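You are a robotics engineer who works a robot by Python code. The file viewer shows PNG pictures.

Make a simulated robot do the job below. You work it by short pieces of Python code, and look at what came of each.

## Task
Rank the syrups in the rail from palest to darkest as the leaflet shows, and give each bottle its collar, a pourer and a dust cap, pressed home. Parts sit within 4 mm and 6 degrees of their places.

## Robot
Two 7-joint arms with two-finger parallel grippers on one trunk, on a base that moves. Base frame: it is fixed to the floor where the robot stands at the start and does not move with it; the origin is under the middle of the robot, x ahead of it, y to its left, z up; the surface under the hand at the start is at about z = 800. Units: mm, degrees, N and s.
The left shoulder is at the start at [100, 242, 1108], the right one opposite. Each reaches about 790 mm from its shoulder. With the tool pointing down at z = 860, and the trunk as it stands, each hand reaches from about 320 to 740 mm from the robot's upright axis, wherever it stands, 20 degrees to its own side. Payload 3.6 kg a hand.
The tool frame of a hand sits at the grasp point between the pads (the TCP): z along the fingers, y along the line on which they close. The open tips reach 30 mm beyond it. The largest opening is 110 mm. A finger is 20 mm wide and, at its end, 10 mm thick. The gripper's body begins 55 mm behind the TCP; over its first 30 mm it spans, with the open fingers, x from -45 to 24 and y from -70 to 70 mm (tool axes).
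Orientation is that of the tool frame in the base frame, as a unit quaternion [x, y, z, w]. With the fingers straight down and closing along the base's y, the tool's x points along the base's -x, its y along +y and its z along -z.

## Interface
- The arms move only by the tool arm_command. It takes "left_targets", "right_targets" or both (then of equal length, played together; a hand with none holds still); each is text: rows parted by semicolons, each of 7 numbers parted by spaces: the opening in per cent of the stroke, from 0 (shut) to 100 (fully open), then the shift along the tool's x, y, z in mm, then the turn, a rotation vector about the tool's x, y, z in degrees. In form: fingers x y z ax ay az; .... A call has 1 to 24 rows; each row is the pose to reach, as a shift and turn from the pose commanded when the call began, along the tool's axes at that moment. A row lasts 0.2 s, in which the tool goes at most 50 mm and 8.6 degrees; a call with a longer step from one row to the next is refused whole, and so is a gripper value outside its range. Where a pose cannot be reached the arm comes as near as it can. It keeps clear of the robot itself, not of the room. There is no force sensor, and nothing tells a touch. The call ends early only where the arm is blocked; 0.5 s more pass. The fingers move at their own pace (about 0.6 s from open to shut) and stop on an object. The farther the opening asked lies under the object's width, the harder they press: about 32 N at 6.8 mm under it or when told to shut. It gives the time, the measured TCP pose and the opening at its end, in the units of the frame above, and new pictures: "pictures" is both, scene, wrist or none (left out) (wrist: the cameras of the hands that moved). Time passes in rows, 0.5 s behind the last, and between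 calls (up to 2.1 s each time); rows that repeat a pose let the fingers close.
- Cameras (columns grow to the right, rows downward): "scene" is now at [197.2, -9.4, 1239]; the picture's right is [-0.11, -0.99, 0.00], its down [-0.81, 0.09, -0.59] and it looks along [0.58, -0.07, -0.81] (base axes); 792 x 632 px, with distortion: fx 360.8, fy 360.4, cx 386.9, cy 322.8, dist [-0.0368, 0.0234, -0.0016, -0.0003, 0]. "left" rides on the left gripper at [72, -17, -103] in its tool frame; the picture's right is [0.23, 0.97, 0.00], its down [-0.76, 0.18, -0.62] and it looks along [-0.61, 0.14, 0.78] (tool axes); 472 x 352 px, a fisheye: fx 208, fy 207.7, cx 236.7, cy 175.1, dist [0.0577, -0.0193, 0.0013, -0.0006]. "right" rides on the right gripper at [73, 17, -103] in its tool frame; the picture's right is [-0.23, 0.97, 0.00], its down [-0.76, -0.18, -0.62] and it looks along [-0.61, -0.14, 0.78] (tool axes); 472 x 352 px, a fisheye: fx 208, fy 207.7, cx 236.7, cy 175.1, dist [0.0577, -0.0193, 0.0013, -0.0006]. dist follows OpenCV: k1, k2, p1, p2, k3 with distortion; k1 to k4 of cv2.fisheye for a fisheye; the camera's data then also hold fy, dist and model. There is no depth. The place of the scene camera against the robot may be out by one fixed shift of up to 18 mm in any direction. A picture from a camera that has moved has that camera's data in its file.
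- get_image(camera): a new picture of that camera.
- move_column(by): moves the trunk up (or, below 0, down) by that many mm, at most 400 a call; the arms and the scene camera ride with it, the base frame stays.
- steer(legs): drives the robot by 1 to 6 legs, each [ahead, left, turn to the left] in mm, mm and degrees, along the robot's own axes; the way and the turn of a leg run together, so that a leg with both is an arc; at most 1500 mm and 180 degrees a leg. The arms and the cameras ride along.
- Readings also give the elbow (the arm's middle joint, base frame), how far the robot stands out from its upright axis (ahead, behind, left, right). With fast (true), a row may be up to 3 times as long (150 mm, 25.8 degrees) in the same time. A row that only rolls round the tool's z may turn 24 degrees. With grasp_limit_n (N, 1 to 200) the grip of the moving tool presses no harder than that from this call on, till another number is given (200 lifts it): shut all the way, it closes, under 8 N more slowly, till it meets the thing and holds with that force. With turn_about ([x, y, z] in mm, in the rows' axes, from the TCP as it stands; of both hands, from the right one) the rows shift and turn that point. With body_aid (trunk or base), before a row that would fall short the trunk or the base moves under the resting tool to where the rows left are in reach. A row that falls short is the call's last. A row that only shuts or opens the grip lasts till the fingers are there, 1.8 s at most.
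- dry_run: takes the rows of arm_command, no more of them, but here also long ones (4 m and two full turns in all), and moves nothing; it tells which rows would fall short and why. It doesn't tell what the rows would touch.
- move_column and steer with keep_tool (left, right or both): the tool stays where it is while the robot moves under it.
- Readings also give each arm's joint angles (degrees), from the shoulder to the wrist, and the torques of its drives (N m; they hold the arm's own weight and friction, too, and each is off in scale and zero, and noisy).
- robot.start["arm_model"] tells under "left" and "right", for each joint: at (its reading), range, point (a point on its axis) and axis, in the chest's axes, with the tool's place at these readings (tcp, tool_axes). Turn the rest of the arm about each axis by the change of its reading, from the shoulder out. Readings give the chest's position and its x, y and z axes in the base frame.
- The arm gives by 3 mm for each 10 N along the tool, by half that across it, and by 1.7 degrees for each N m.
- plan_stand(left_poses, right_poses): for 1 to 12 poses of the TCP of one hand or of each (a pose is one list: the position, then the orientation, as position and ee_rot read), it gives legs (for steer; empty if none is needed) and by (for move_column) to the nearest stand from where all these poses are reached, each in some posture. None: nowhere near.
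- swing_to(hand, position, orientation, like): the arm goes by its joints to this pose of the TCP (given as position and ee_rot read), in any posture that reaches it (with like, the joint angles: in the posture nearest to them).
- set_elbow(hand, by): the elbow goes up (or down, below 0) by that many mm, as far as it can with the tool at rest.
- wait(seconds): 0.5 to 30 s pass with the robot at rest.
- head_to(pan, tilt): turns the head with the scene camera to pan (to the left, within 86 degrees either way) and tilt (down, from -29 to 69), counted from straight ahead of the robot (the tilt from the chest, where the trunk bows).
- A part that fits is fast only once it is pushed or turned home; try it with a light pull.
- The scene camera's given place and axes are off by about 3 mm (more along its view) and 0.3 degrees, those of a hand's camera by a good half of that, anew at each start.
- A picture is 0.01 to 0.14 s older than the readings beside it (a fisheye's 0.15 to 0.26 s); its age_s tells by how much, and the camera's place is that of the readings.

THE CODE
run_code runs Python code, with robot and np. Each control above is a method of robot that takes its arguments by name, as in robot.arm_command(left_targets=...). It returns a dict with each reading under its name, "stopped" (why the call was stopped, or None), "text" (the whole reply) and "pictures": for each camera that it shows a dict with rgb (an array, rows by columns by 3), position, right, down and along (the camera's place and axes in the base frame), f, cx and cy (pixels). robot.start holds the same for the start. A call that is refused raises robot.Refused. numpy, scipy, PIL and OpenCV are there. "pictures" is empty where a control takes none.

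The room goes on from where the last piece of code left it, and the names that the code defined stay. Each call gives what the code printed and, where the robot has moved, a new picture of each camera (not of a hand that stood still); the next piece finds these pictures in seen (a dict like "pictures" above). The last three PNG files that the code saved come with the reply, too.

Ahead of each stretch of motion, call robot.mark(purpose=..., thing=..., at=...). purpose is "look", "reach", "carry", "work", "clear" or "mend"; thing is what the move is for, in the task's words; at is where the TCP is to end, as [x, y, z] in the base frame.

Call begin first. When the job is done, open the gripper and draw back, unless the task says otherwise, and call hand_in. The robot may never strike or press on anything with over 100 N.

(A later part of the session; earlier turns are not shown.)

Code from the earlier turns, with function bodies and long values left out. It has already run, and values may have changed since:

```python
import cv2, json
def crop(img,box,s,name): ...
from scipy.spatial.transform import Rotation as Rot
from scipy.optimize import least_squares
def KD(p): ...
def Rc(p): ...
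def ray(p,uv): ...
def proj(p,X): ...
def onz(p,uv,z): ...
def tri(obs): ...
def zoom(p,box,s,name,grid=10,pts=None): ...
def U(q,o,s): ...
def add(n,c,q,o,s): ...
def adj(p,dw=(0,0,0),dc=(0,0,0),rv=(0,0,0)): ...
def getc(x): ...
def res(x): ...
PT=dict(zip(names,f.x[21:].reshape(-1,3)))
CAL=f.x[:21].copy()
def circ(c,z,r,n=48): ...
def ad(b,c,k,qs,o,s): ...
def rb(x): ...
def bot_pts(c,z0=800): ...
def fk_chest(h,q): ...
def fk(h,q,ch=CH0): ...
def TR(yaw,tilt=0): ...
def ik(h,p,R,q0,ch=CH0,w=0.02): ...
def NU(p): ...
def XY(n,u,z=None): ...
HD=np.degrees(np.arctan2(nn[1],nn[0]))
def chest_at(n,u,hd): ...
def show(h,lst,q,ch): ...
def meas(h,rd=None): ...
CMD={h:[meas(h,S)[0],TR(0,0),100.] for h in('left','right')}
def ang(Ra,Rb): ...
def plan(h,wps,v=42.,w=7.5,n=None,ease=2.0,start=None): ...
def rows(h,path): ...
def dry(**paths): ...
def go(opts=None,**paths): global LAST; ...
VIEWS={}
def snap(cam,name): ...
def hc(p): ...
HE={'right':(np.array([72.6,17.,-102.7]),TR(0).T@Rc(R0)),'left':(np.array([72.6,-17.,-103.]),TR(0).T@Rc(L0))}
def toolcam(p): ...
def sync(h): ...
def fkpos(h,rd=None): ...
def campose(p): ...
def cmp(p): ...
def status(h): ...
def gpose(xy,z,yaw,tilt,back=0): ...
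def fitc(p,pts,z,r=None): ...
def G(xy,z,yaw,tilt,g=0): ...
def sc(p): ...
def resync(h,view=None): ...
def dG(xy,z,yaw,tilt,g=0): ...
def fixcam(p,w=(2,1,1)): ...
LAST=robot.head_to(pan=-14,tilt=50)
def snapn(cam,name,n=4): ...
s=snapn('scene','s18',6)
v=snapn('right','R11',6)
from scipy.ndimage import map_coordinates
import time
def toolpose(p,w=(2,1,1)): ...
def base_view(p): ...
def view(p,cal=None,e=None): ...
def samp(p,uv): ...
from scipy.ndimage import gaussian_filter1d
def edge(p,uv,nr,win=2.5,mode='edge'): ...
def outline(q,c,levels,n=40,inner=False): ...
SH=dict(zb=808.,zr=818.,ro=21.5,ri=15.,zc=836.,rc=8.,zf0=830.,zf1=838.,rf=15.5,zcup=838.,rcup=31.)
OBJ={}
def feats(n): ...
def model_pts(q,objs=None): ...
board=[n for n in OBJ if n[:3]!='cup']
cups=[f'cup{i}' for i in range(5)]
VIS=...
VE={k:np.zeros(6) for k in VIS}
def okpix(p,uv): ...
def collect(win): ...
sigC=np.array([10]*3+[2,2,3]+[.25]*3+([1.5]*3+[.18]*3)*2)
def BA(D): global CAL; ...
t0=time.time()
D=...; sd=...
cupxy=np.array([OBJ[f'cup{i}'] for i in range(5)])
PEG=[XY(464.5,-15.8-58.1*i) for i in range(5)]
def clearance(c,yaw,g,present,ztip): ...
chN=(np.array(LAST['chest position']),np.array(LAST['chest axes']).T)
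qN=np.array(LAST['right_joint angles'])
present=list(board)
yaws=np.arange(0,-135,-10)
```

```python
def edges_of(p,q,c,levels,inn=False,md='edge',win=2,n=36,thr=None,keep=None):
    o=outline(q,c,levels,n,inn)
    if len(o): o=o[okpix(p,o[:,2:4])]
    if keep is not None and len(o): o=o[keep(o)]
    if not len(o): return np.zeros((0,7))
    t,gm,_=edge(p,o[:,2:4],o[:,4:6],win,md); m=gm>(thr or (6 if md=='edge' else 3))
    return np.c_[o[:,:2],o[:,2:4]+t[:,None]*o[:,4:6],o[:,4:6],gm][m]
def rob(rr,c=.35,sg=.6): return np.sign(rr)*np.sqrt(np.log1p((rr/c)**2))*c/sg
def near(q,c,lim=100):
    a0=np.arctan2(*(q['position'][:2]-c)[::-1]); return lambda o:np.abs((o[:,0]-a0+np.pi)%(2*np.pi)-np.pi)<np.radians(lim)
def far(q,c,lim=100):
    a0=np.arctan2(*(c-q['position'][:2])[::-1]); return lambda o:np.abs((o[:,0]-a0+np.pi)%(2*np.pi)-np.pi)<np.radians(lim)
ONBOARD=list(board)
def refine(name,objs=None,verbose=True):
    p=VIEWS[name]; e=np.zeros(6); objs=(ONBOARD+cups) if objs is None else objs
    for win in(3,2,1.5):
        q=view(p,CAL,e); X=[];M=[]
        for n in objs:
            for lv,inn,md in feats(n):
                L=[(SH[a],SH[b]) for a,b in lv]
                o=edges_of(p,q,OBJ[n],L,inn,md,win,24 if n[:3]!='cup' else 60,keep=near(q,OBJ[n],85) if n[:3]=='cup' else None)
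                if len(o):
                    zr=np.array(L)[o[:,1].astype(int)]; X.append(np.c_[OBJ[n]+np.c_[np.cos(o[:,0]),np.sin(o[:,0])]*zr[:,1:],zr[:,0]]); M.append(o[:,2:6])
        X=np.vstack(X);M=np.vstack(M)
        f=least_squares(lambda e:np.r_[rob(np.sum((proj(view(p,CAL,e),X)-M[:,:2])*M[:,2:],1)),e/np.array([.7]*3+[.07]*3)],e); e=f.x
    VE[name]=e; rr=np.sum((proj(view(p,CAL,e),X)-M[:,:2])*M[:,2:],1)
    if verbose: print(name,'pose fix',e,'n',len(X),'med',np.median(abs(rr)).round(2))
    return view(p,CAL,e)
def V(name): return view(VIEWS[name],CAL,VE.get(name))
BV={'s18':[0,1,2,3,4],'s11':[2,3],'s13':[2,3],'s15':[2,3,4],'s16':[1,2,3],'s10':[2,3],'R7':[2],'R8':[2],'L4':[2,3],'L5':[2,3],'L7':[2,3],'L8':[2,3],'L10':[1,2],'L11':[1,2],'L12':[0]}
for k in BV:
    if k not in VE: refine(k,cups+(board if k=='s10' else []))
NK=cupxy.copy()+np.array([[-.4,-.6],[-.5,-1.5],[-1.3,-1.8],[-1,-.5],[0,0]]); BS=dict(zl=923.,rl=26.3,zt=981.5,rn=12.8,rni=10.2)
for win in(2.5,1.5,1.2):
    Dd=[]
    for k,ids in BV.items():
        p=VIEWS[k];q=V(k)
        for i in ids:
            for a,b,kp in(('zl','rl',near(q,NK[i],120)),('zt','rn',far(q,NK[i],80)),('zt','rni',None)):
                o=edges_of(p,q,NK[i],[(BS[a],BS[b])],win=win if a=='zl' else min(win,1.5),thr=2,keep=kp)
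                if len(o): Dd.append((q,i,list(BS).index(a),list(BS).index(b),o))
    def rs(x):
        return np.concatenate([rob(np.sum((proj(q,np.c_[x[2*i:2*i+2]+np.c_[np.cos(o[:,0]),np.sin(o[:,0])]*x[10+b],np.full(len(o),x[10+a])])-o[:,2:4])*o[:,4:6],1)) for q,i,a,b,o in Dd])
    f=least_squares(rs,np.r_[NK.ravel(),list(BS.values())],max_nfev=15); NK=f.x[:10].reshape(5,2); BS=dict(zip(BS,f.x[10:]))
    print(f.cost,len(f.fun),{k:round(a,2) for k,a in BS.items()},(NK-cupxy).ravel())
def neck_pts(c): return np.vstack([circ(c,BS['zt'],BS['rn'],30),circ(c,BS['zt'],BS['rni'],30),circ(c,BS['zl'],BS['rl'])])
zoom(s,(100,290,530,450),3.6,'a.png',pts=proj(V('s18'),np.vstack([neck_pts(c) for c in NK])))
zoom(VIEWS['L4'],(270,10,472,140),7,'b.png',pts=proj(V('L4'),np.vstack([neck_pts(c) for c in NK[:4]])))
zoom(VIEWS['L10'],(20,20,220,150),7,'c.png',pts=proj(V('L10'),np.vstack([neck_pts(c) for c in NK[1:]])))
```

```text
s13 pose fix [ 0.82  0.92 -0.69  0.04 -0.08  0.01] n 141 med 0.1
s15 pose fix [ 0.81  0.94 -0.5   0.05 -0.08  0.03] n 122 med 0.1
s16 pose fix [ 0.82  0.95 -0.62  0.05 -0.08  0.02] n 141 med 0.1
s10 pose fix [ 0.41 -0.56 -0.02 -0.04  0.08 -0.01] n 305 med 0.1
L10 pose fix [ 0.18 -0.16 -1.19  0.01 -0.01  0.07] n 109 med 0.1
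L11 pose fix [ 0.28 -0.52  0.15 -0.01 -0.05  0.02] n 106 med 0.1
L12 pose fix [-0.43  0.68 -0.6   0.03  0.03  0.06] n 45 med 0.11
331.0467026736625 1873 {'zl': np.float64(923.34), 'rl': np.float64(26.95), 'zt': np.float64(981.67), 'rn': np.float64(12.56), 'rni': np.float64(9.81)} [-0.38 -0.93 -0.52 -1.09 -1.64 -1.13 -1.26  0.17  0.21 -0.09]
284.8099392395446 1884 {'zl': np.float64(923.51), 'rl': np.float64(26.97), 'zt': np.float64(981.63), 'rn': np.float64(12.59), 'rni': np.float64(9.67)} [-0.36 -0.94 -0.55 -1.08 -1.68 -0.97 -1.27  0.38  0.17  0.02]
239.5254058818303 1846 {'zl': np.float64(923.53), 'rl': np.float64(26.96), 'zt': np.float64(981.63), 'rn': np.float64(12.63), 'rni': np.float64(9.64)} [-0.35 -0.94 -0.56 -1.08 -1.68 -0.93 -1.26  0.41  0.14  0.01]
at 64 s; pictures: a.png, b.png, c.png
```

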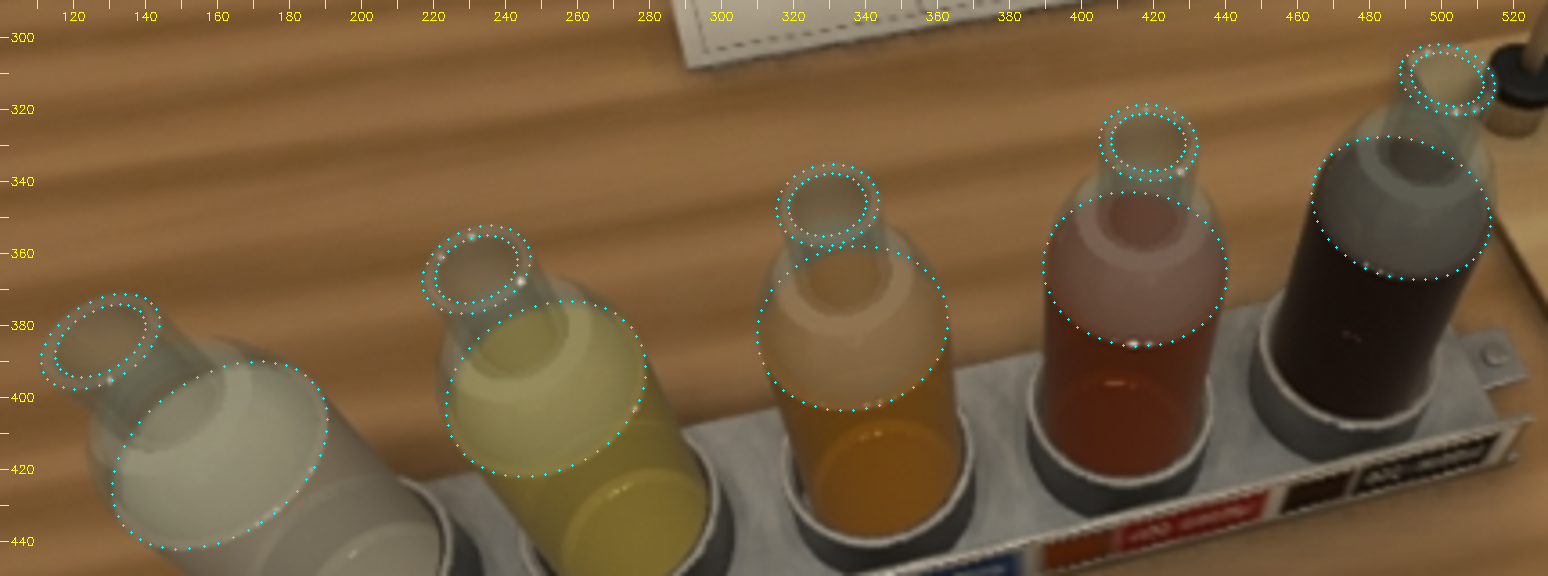

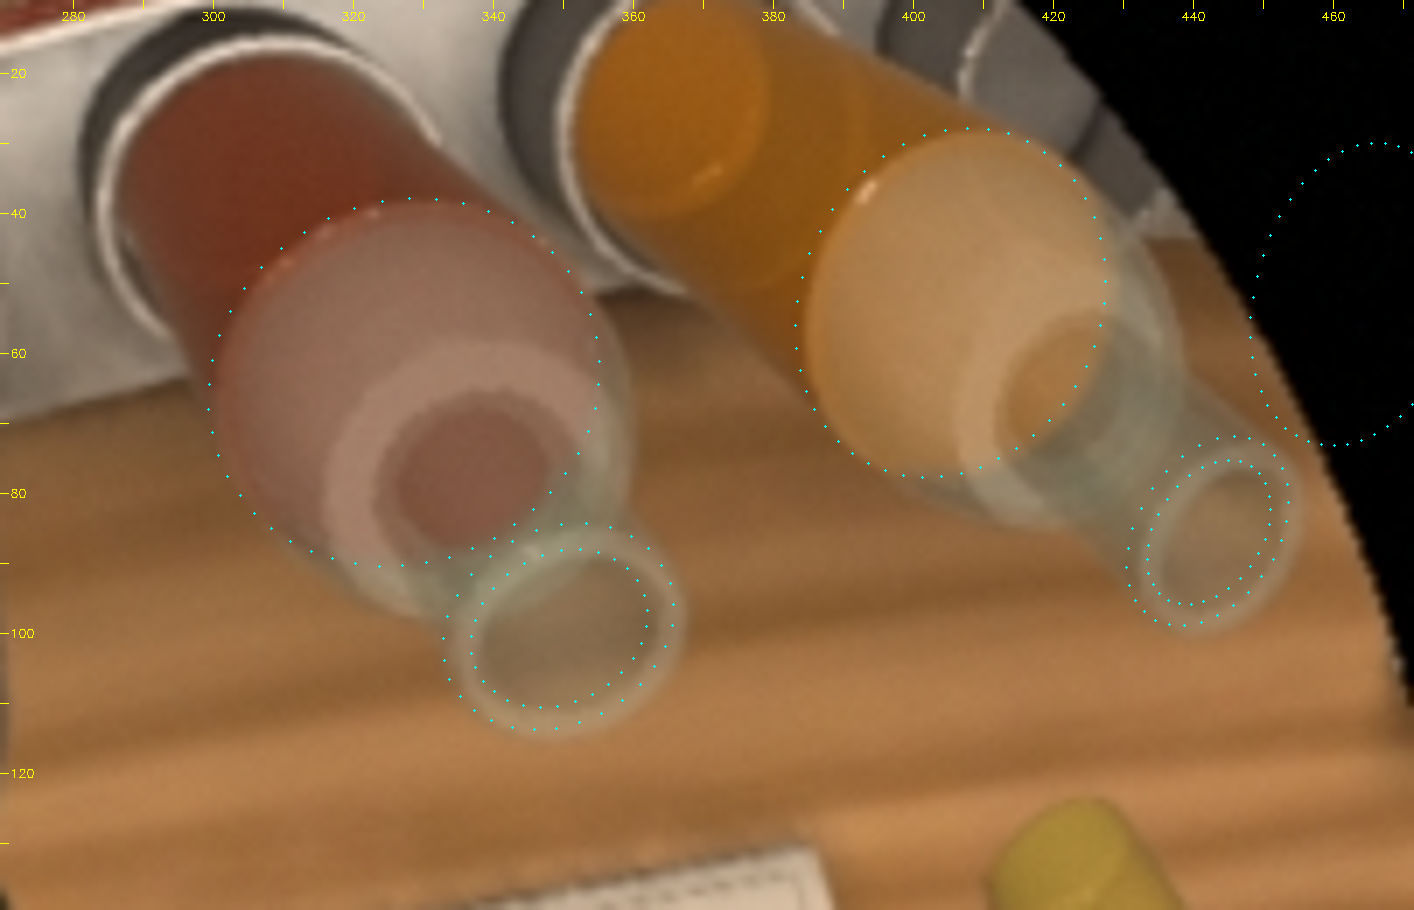

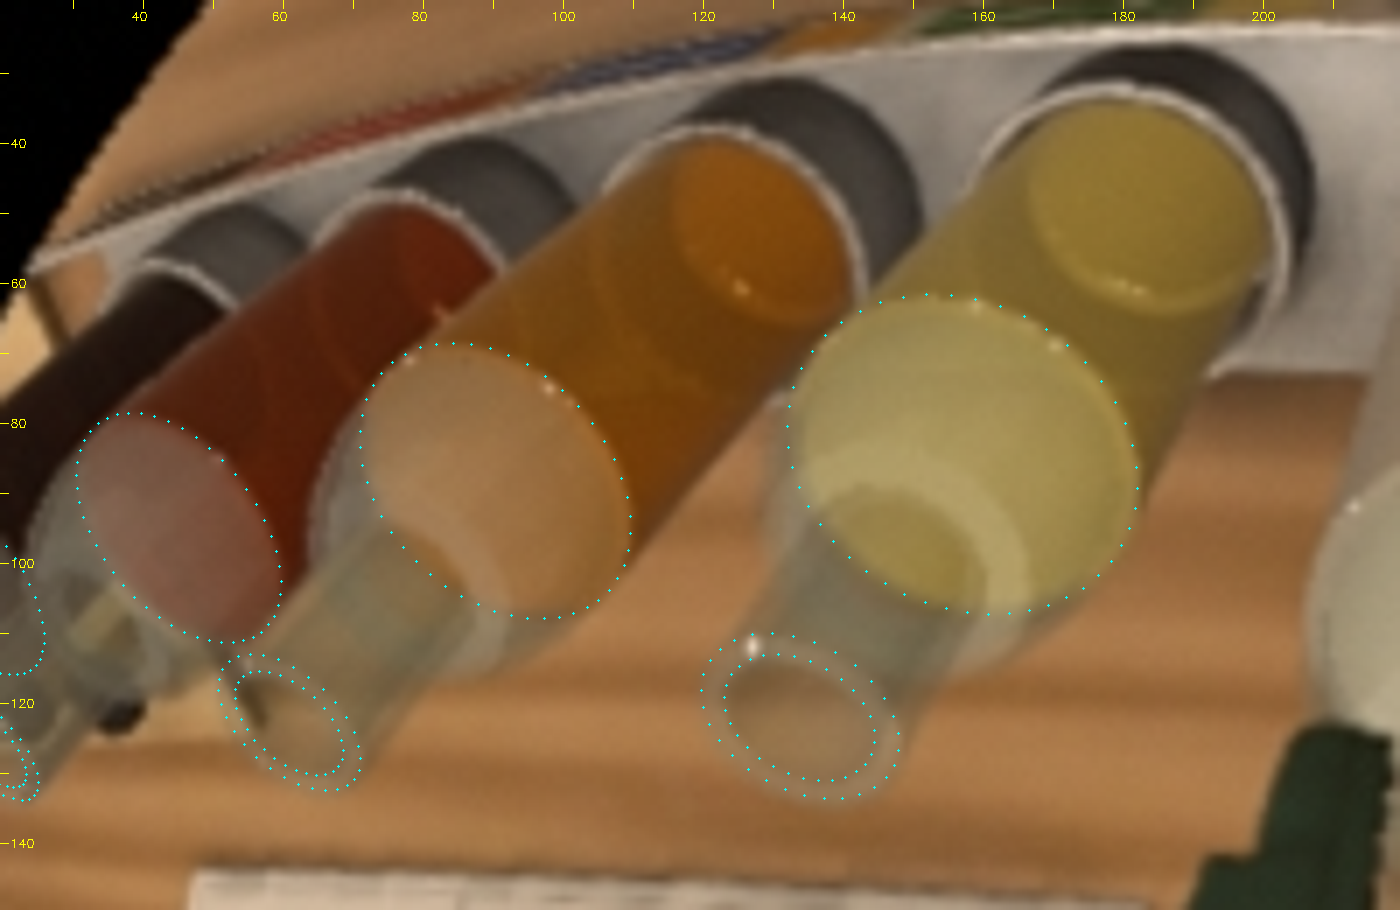

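```python
def tcam(h):
    q=dict(VIEWS['R0' if h=='right' else 'L0']); t,M=HE[h]; q['position']=t; q['right'],q['down'],q['along']=M.T
    o=9 if h=='right' else 15; return adj(q,(0,0,0),CAL[o:o+3],CAL[o+3:o+6])
def truetool(name):
    q=V(name); tc=tcam(VIEWS[name]['cam']); R=Rc(q)@Rc(tc).T; return q['position']-R@tc['position'],R
tc=tcam('right')
for q,y in [((222,710),-27.55),((285,875),-27.55)]:
    d=ray(tc,U(q,(170,50),8)); t=(y-tc['position'][1])/d[1]; print(q,tc['position']+t*d)
present=list(board); yaws=np.arange(-90,-200,-10); print('yaw      ',yaws)
for n in['r_white','r_green','r_blue','r_red','r_black']:
    present.remove(n); print(n.ljust(9),np.array([clearance(OBJ[n],HD+y,51,present,812) for y in yaws]).round().astype(int))
tt=truetool('R11'); print(tt[0]-CMD['right'][0],np.degrees(Rot.from_matrix(tt[1]@CMD['right'][1].T).as_rotvec()))
CMD['right'][0]=tt[0].copy()
c=OBJ['r_white']
pa=plan('right',[(np.r_[c+XY(-4,-8),930],TR(HD-80),52),(np.r_[c,876],TR(HD-83),49)],v=44)
print(len(pa),dry(right=pa+[(np.r_[c,843],TR(HD-83),49)]))
robot.mark(purpose="reach",thing="white collar",at=[*c.round(1),843])
go(right=pa)
v=snap('right','R12'); refine('R12',ONBOARD); tt=truetool('R12'); print('true-cmd',tt[0]-CMD['right'][0],np.degrees(Rot.from_matrix(tt[1]@CMD['right'][1].T).as_rotvec()))
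zoom(v,(100,20,400,240),4.5,'a.png',pts=model_pts(V('R12'),ONBOARD))
```

```text
(222, 710) [ 10.68 -27.55  28.24]
(285, 875) [ -7.76 -27.55  28.14]
yaw       [ -90 -100 -110 -120 -130 -140 -150 -160 -170 -180 -190]
r_white   [16 12  8  3 -2 -4 -4 -4 -4 -2 -4]
r_green   [ 2  5  5  4  8  8  9  8  7 10  7]
r_blue    [30 32 31 26 24 25 22 19 17 18 19]
r_red     [-6  0  5  3  5  5  6  5  5  9  5]
r_black   [ 2  2  8 16 23 18 13  6 -1 -6 -5]
[ 0.44 -1.01 -0.24] [-0.04  0.01  0.01]
8 every row is in reach
["right joints allow a turn about the tool's z of: [260.0, -90.0]"]
right t 66.3 fk [ 427.99 -211.8   877.47] -cmd [-0.55  0.52  1.47] read-cmd [-1.24  0.32 -0.1 ] rot err [ 0.03 -0.05  0.14] gap 53.7 q [103.2, 71.6, -97.5, 119.2, -124.6, 100.5, -80.2]
R12 pose fix [ 0.09 -0.13 -1.91  0.03  0.   -0.01] n 116 med 0.19
true-cmd [-0.75  0.41 -1.29] [ 0.08 -0.04  0.14]
at 66 s; pictures: scene, right, a.png
```

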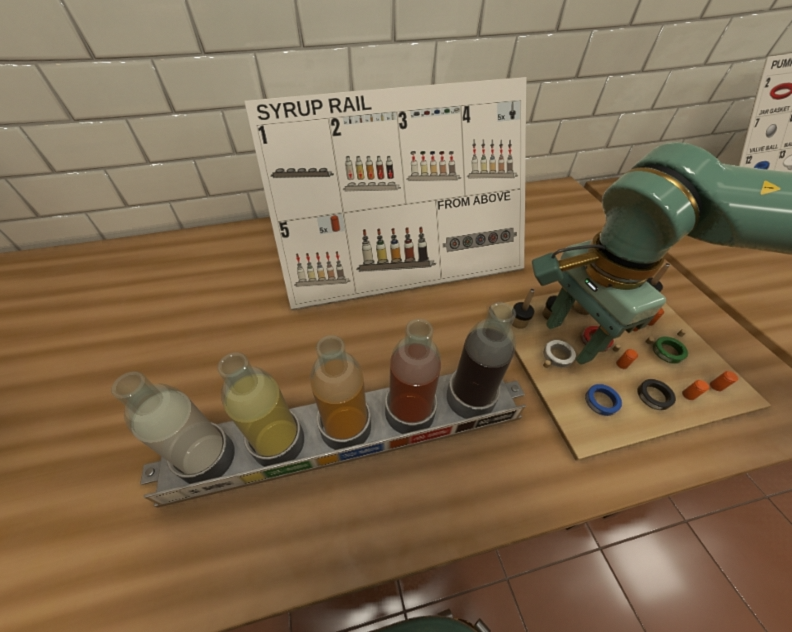

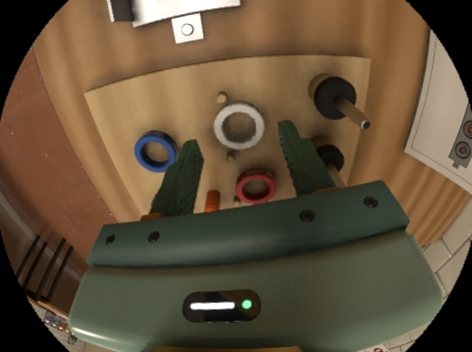

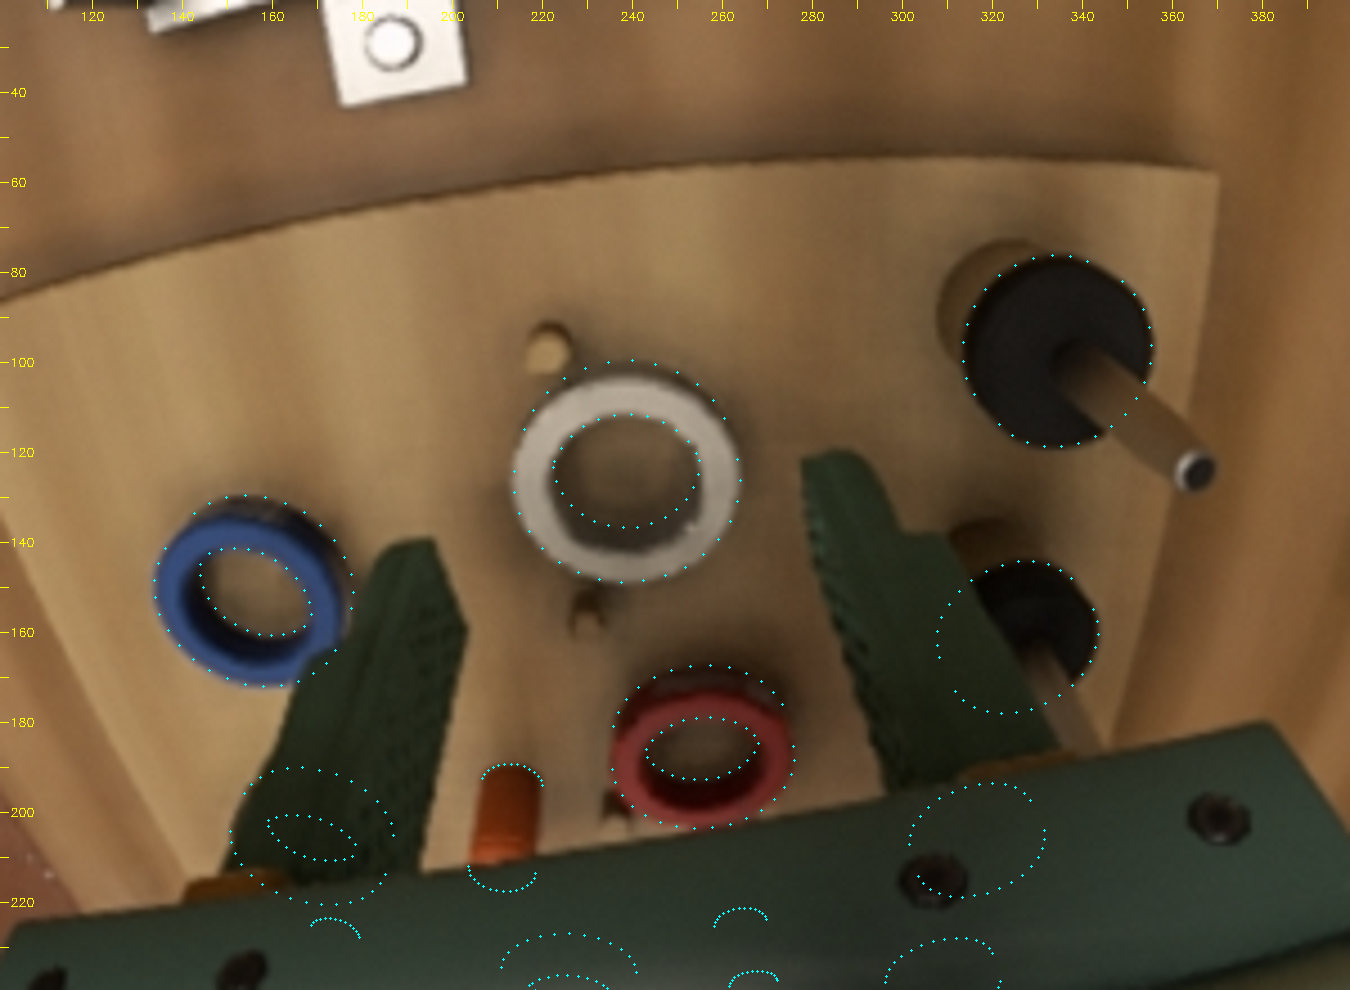

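```python
off=tt[0]-CMD['right'][0]
tg=np.r_[c-off[:2],842.5]; Rr=CMD['right'][1]
pa=plan('right',[(tg,None,48)],v=18); pa+=[(tg,Rr,0)]
go(right=pa)
v=snapn('right','R13',3); s=snap('scene','s19'); refine('R13',[n for n in ONBOARD if n!='r_white']); tt=truetool('R13'); print('true',tt[0],tt[0]-CMD['right'][0])
zoom(v,(170,90,310,210),8,'a.png',pts=model_pts(V('R13'),ONBOARD)); zoom(s,(520,290,640,400),8,'b.png')
```

```text
["right joints allow a turn about the tool's z of: [260.0, -100.0]"]
right t 68.3 fk [ 430.14 -212.12  843.7 ] -cmd [0.85 0.6  1.2 ] read-cmd [ 2.51  0.72 -1.3 ] rot err [-0.14 -0.03  0.22] gap 40.2 q [98.5, 70.4, -98.5, 117.6, -126.2, 95.1, -77.7]
R13 pose fix [-1.46 -0.54 -1.19 -0.02 -0.03  0.02] n 64 med 0.21
true [ 428.95 -212.67  841.57] [-0.34  0.06 -0.93]
at 68 s; pictures: scene, right, a.png, b.png
```

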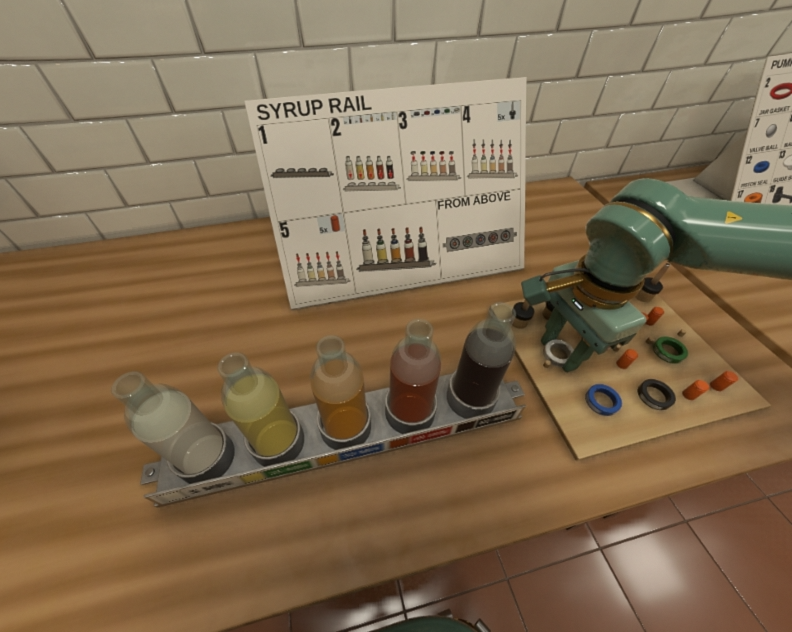

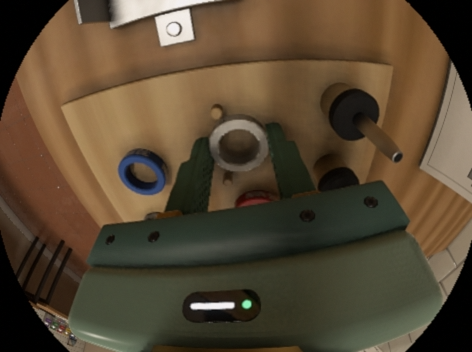

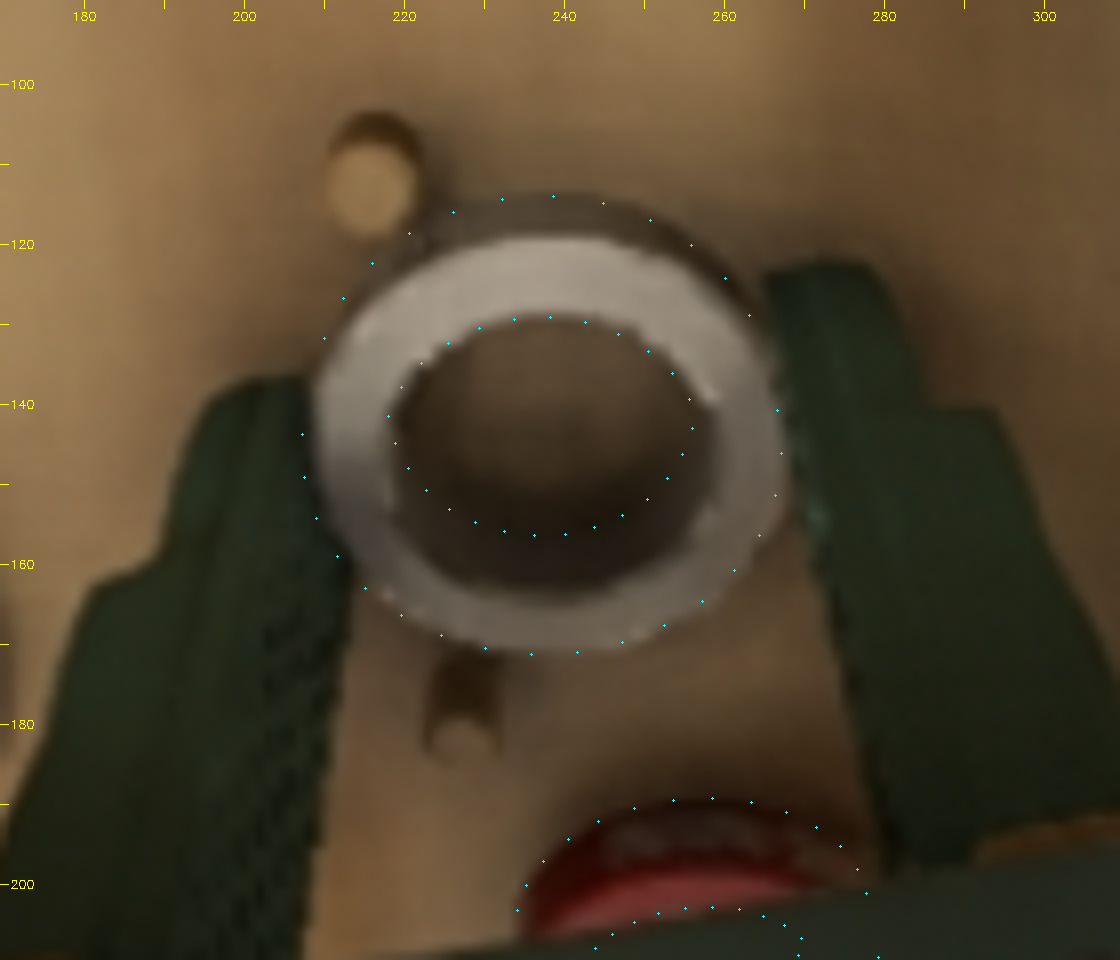

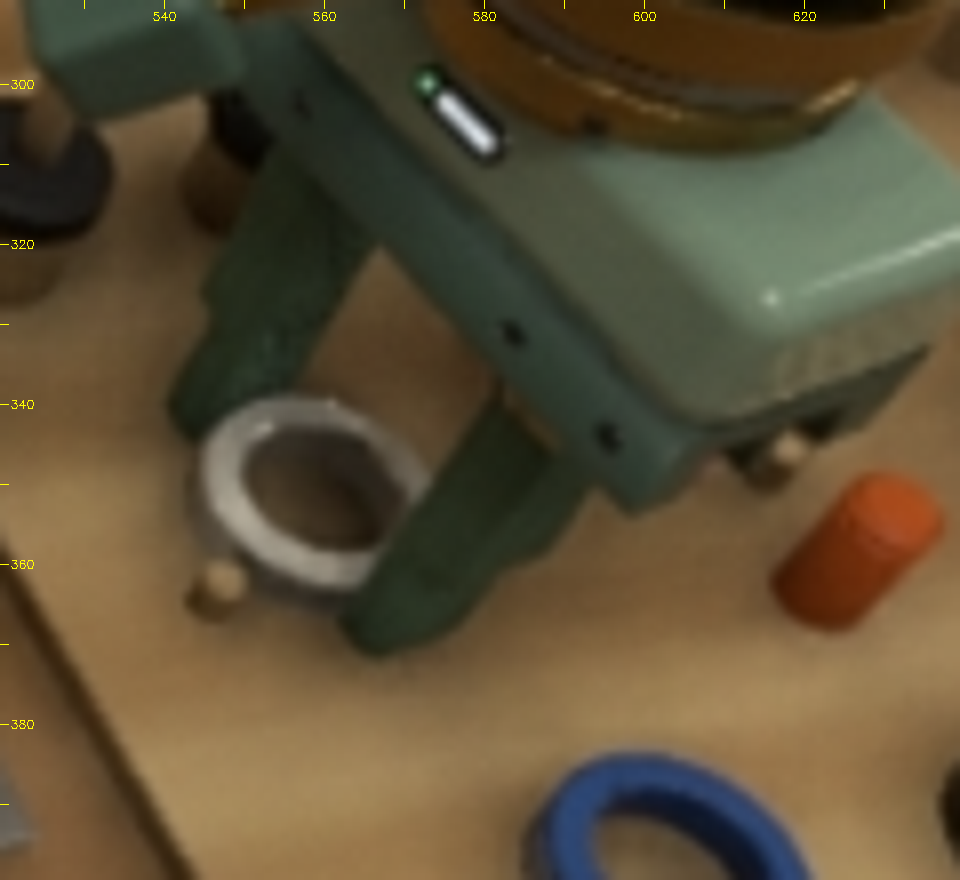

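```python
def fit_tool(p,levels,c0=(0,0),win=2.5,freez=False,keep=None):
    """fit circles (z along the tool, r) of a held round part in the tool frame"""
    tc=tcam(p['cam']); x=np.r_[c0,0.]
    for w in(win,1.5,1.2):
        O=[]
        for z,r in levels:
            o=outline(tc,x[:2],[(z+x[2],r)],48)
            t,gm,_=edge(p,o[:,2:4],o[:,4:6],w); m=gm>5
            if keep: m&=keep(o,r)
            O.append(np.c_[o[:,0],np.full(len(o),z),np.full(len(o),r),o[:,2:4]+t[:,None]*o[:,4:6],o[:,4:6]][m])
        O=np.vstack(O)
        def rs(x): return np.r_[rob(np.sum((proj(tc,np.c_[x[:2]+np.c_[np.cos(O[:,0]),np.sin(O[:,0])]*O[:,2:3],O[:,1]+x[2]])-O[:,3:5])*O[:,5:7],1)),x[2]/(3 if freez else .01)]
        x=least_squares(rs,x).x
    return x,np.vstack([proj(tc,circ(x[:2],z+x[2],r,36)) for z,r in levels])
zt=tt[0][2]-SH['zr']
x,pts=fit_tool(v,[(zt,20.6),(zt,14.4)]); print(zt,x, fit_tool(v,[(zt,20.6),(zt,14.4)],freez=True)[0])
HELD=dict(xy=x[:2],ztop=zt)
ONBOARD.remove('r_white')
def carry_path(i,yaw_end,z_end,zsafe=1045,xy=None):
    p0,Rs,_=CMD['right']; n0,u0=NU(p0); y0=np.degrees(np.arctan2(-Rs[1,0],-Rs[0,0]))-HD
    if y0>90: y0-=360
    Re=TR(HD+yaw_end); e=NK[i] if xy is None else xy; tg=e-Re[:2,:2]@HELD['xy']; n1,u1=NU(tg)
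    f=lambda a:TR(HD+y0+(yaw_end-y0)*a)
    um=max(u0+10,min(u0+60,-25))
    w=[(p0+[0,0,45],None,0),(XY(n0+(n1-n0)*.2,um,zsafe-60),f(.25),0),(XY(n0+(n1-n0)*.7,min(max(um+50,50),u1-45),zsafe),f(.6),0)]
    if u1>150: w+=[(XY(n1,u1-45,zsafe),f(.97),0)]
    w+=[(np.r_[tg,z_end],Re,0)]
    return plan('right',w,v=45)
pa=carry_path(0,-50,1020)
print(len(pa),dry(right=pa)); print([np.r_[NU(p),p[2]].round().astype(int).tolist() for p,R,g in pa])
```

```text
21.444130266875845 [ 0.31  0.23 -0.  ] [ 1.29  0.32 -1.87]
17 every row is in reach
[[477, -42, 853], [477, -42, 886], [476, -39, 929], [472, -29, 971], [467, -10, 1009], [460, 23, 1036], [452, 64, 1045], [448, 107, 1045], [445, 151, 1045], [444, 194, 1045], [444, 237, 1045], [444, 281, 1045], [445, 324, 1045], [445, 368, 1045], [445, 411, 1044], [445, 438, 1026], [445, 447, 1020]]
at 68 s; pictures: scene
```

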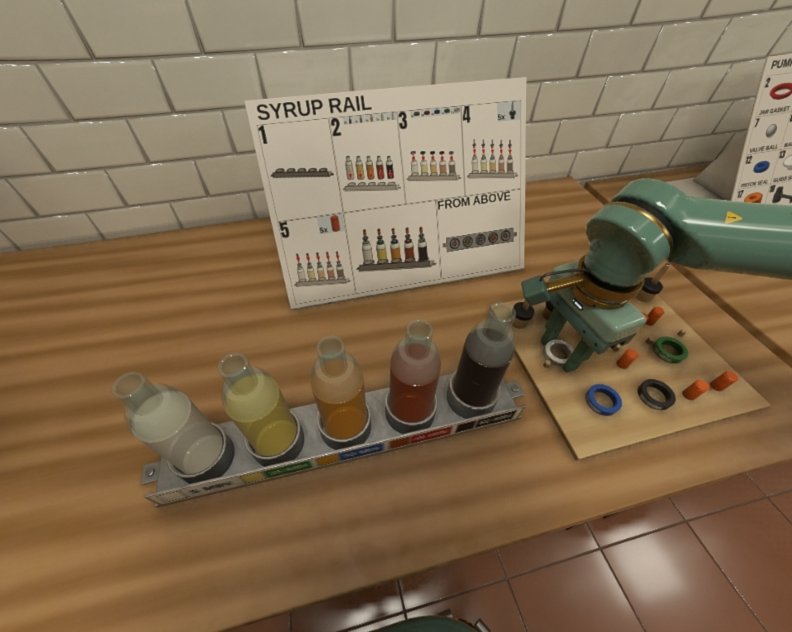

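```python
ONBOT={i:0 for i in range(5)}   # 0 bare, 1 collar, 2 pourer, 3 cap
def refine(name,objs=None,bottles=(),verbose=True,e0=None):
    p=VIEWS[name]; e=np.zeros(6) if e0 is None else e0; objs=(ONBOARD+cups) if objs is None else objs
    for win in(3,2,1.3):
        q=view(p,CAL,e); X=[];M=[]
        def put(c,L,**kw):
            o=edges_of(p,q,c,L,**kw)
            if len(o):
                zr=np.array(L)[o[:,1].astype(int)]; X.append(np.c_[c+np.c_[np.cos(o[:,0]),np.sin(o[:,0])]*zr[:,1:],zr[:,0]]); M.append(o[:,2:6])
        for n in objs:
            for lv,inn,md in feats(n):
                put(OBJ[n],[(SH[a],SH[b]) for a,b in lv],inn=inn,md=md,win=win,n=24 if n[:3]!='cup' else 60,keep=near(q,OBJ[n],85) if n[:3]=='cup' else None)
        for i in bottles:
            put(NK[i],[(BS['zl'],BS['rl'])],win=win,thr=2.5,keep=near(q,NK[i],100))
            if ONBOT[i]<2 and win<3:
                put(NK[i],[(BS['zt'],BS['rni'])],win=min(win,1.5),thr=2,n=24)
        X=np.vstack(X);M=np.vstack(M)
        f=least_squares(lambda e:np.r_[rob(np.sum((proj(view(p,CAL,e),X)-M[:,:2])*M[:,2:],1)),e/np.array([.9]*3+[.07]*3)],e); e=f.x
    VE[name]=e; rr=np.sum((proj(view(p,CAL,e),X)-M[:,:2])*M[:,2:],1)
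    if verbose: print(name,'pose fix',e,'n',len(X),'med',np.median(abs(rr)).round(2))
    return view(p,CAL,e)
robot.mark(purpose="carry",thing="white collar",at=[*NK[0].round(1),982])
go(right=pa)
v=snapn('right','R14',4); s=snapn('scene','s20',2)
refine('R14',cups,[0,1,2]); refine('s20',cups+ONBOARD,[1,2,3,4],e0=VE['s18'].copy()); tt=truetool('R14'); print('true',tt[0],tt[0]-CMD['right'][0])
x,pts=fit_tool(v,[(zt,20.6),(zt,14.4)]); print('held',x)
ctr=tt[0]+tt[1]@np.r_[x[:2],zt+5]; print('ring centre',ctr,'neck',NK[0],NK[0]-ctr[:2])
zoom(v,(170,60,310,190),8,'a.png',pts=np.vstack([pts,proj(V('R14'),neck_pts(NK[0]))]));zoom(v,(170,60,310,190),8,'c.png')
zoom(s,(70,310,210,450),8,'b.png',pts=proj(V('s20'),np.vstack([neck_pts(NK[0]),circ(ctr,ctr[2]+5,20.6),circ(ctr,ctr[2]+5,14.4)])))
```

```text
["right joints allow a turn about the tool's z of: [270.0, -90.0]"]
right t 72.3 fk [ 578.06  255.33 1020.82] -cmd [0.92 0.6  0.82] read-cmd [ 0.96  0.97 -0.9 ] rot err [ 0.07 -0.23 -0.05] gap 40.2 q [118.7, -14.7, -86.5, 74.6, -113.2, 114.2, -77.3]
R14 pose fix [-1.2   0.1  -1.   -0.01 -0.   -0.  ] n 94 med 0.12
s20 pose fix [ 0.93  2.3  -0.13 -0.01  0.06  0.01] n 619 med 0.11
true [ 576.76  255.45 1019.14] [-0.38  0.72 -0.86]
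held [ 0.89  0.42 -0.  ]
ring centre [576.96 256.46 992.69] neck [577.26 255.1 ] [ 0.3  -1.36]
at 72 s; pictures: scene, right, a.png, c.png, b.png
```

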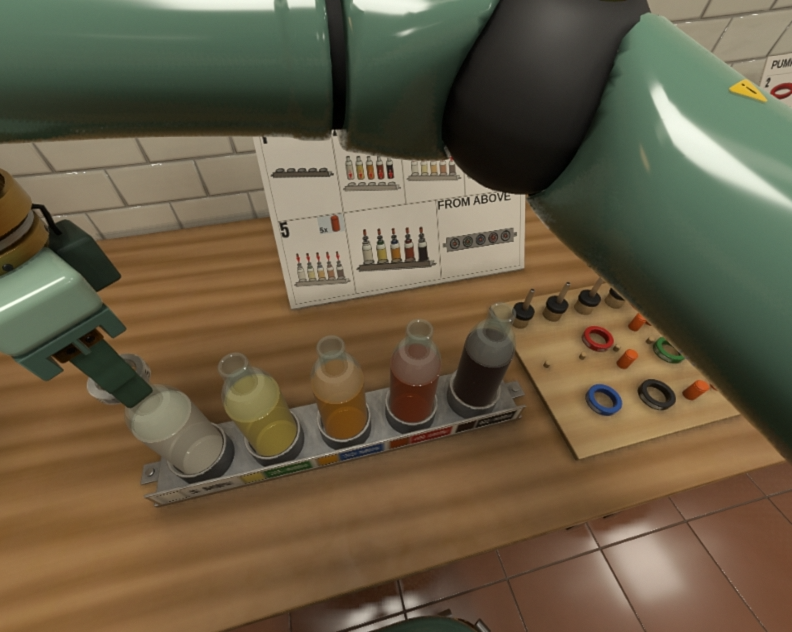

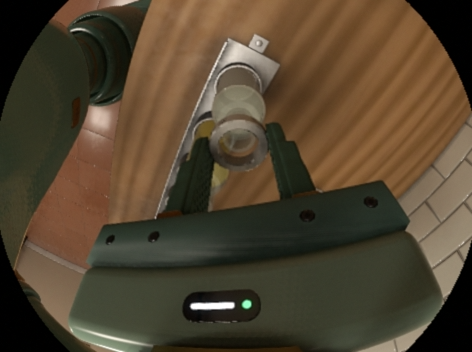

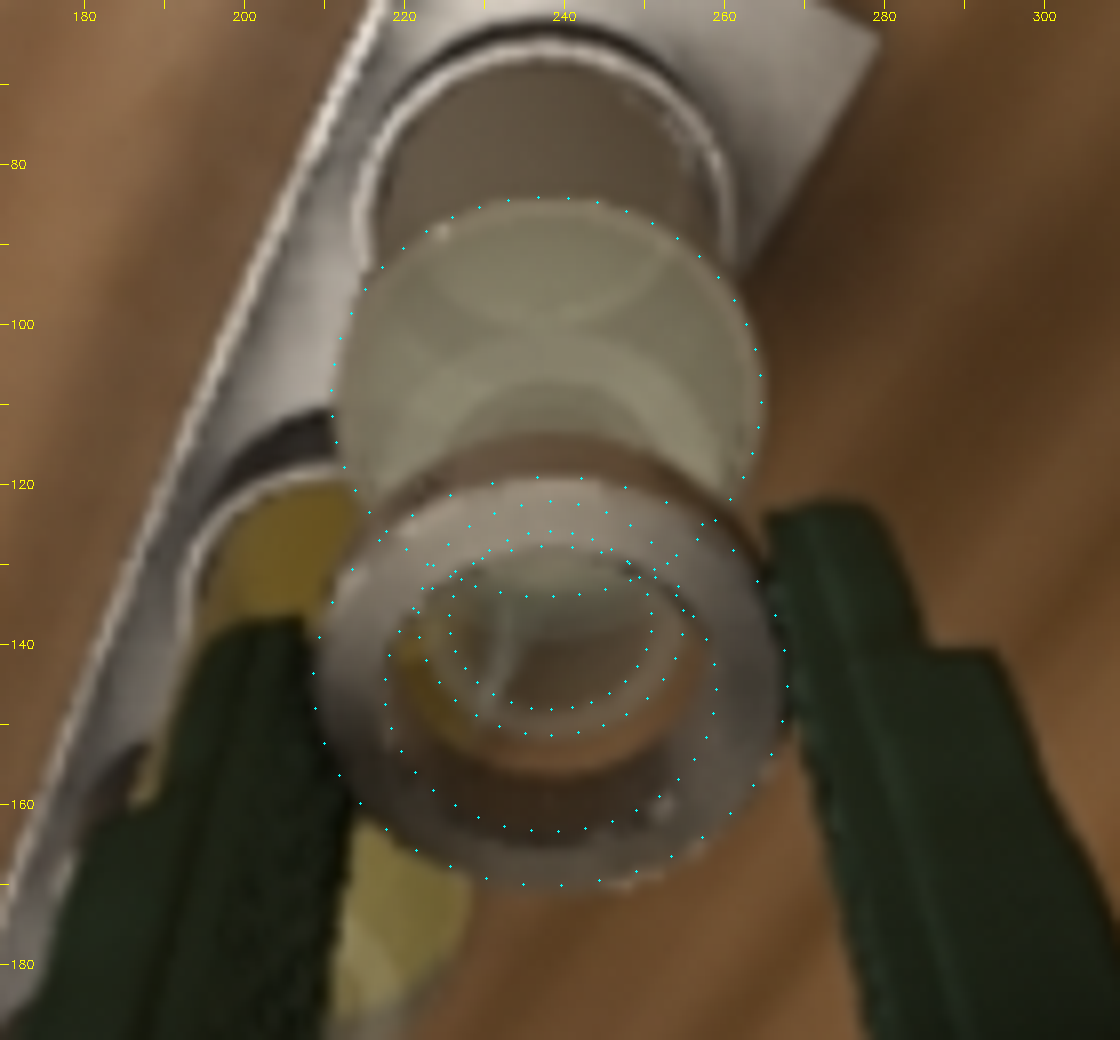

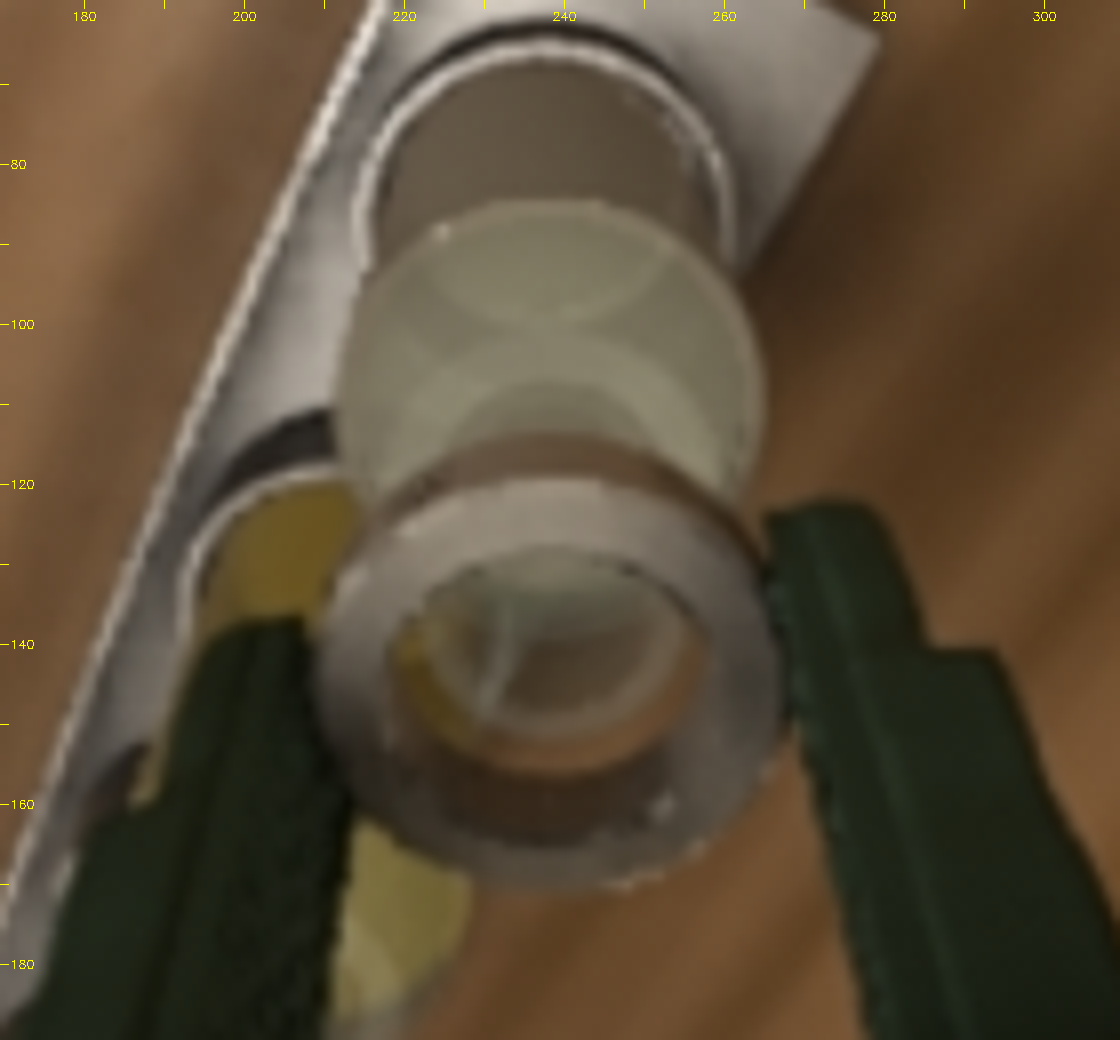

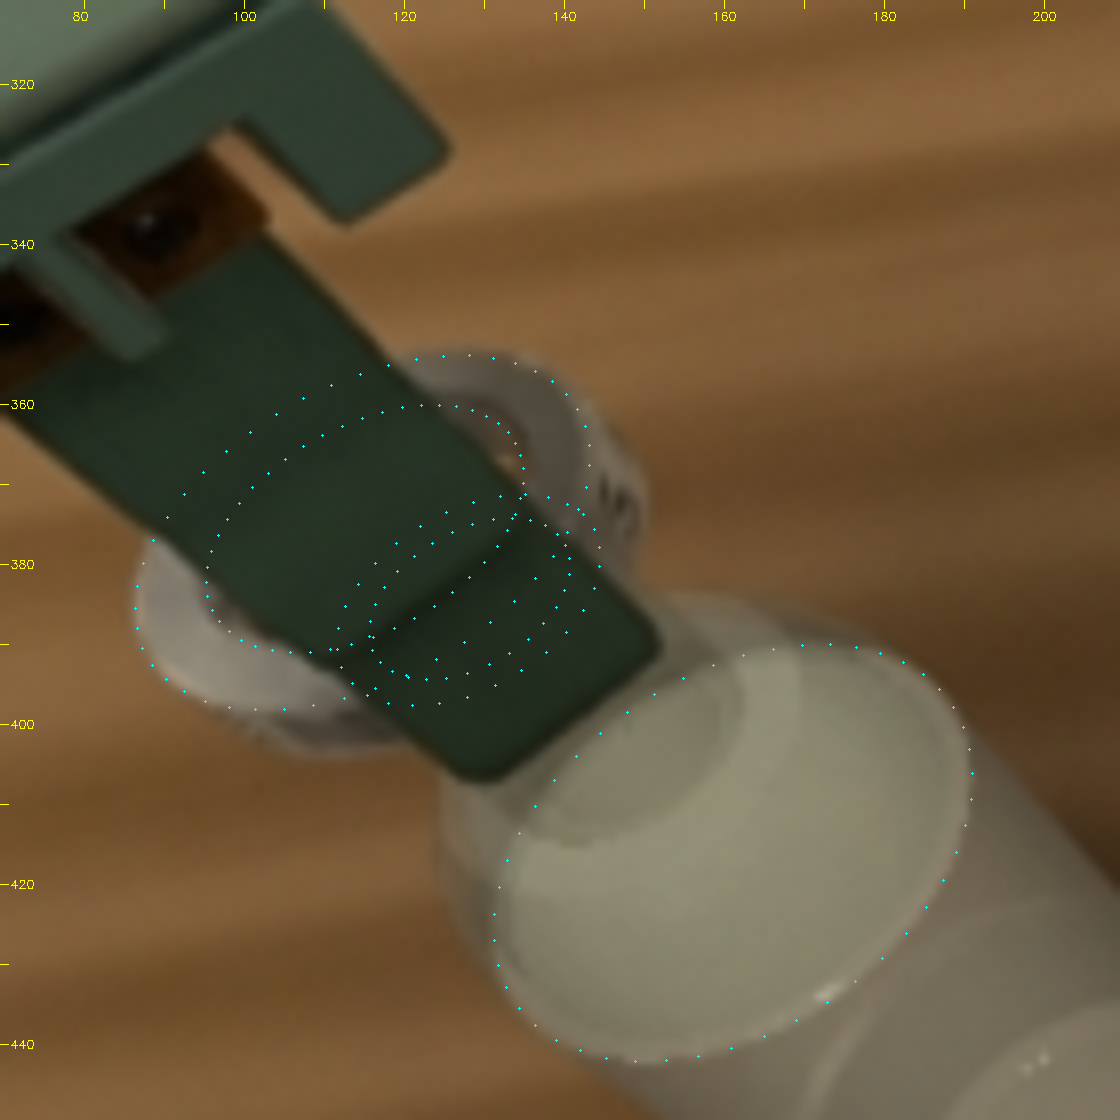

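```python
q=V('R14')
for nm,uv,r in(('base',U((547,381),(170,60),8),13),('ledge',U((547,332),(170,60),8),18)): print(nm,[(z,np.round(np.linalg.norm(onz(q,uv,z)[:2]-NK[0]),1)) for z in(944,947,950,953)])
q=V('s18')
for nm,uv in(('base',U((222,571),(300,290),6.5)),('ledge',U((222,607),(300,290),6.5))): print(nm,[(z,np.round(np.linalg.norm(onz(q,uv,z)[:2]-NK[2]),1)) for z in(944,947,950,953)])
p0,Rr,_=CMD['right']; dz0=fkpos('right')[0][2]-p0[2]
d=np.array([.3,-1.3,0])
go(right=[(p0+d+[0,0,-2],Rr,0),(p0+d+[0,0,-6],Rr,0),(p0+d+[0,0,-12],Rr,0)])
v=snap('right','R15'); s=snap('scene','s21')
zoom(v,(170,60,310,190),8,'a.png'); zoom(s,(70,310,210,450),8,'b.png')
```

```text
base [(944, np.float64(10.8)), (947, np.float64(11.9)), (950, np.float64(12.9)), (953, np.float64(14.0))]
ledge [(944, np.float64(16.6)), (947, np.float64(17.5)), (950, np.float64(18.5)), (953, np.float64(19.5))]
base [(944, np.float64(9.7)), (947, np.float64(11.5)), (950, np.float64(13.4)), (953, np.float64(15.2))]
ledge [(944, np.float64(15.8)), (947, np.float64(17.6)), (950, np.float64(19.4)), (953, np.float64(21.2))]
["right joints allow a turn about the tool's z of: [270.0, -90.0]"]
right t 73.4 fk [ 577.89  254.54 1007.44] -cmd [ 0.44  1.11 -0.56] read-cmd [ 0.96  1.17 -0.7 ] rot err [ 0.04 -0.15 -0.14] gap 40.2 q [115.5, -14.5, -86.2, 75.5, -116.3, 114.5, -76.8]
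at 73 s; pictures: scene, right, a.png, b.png
```

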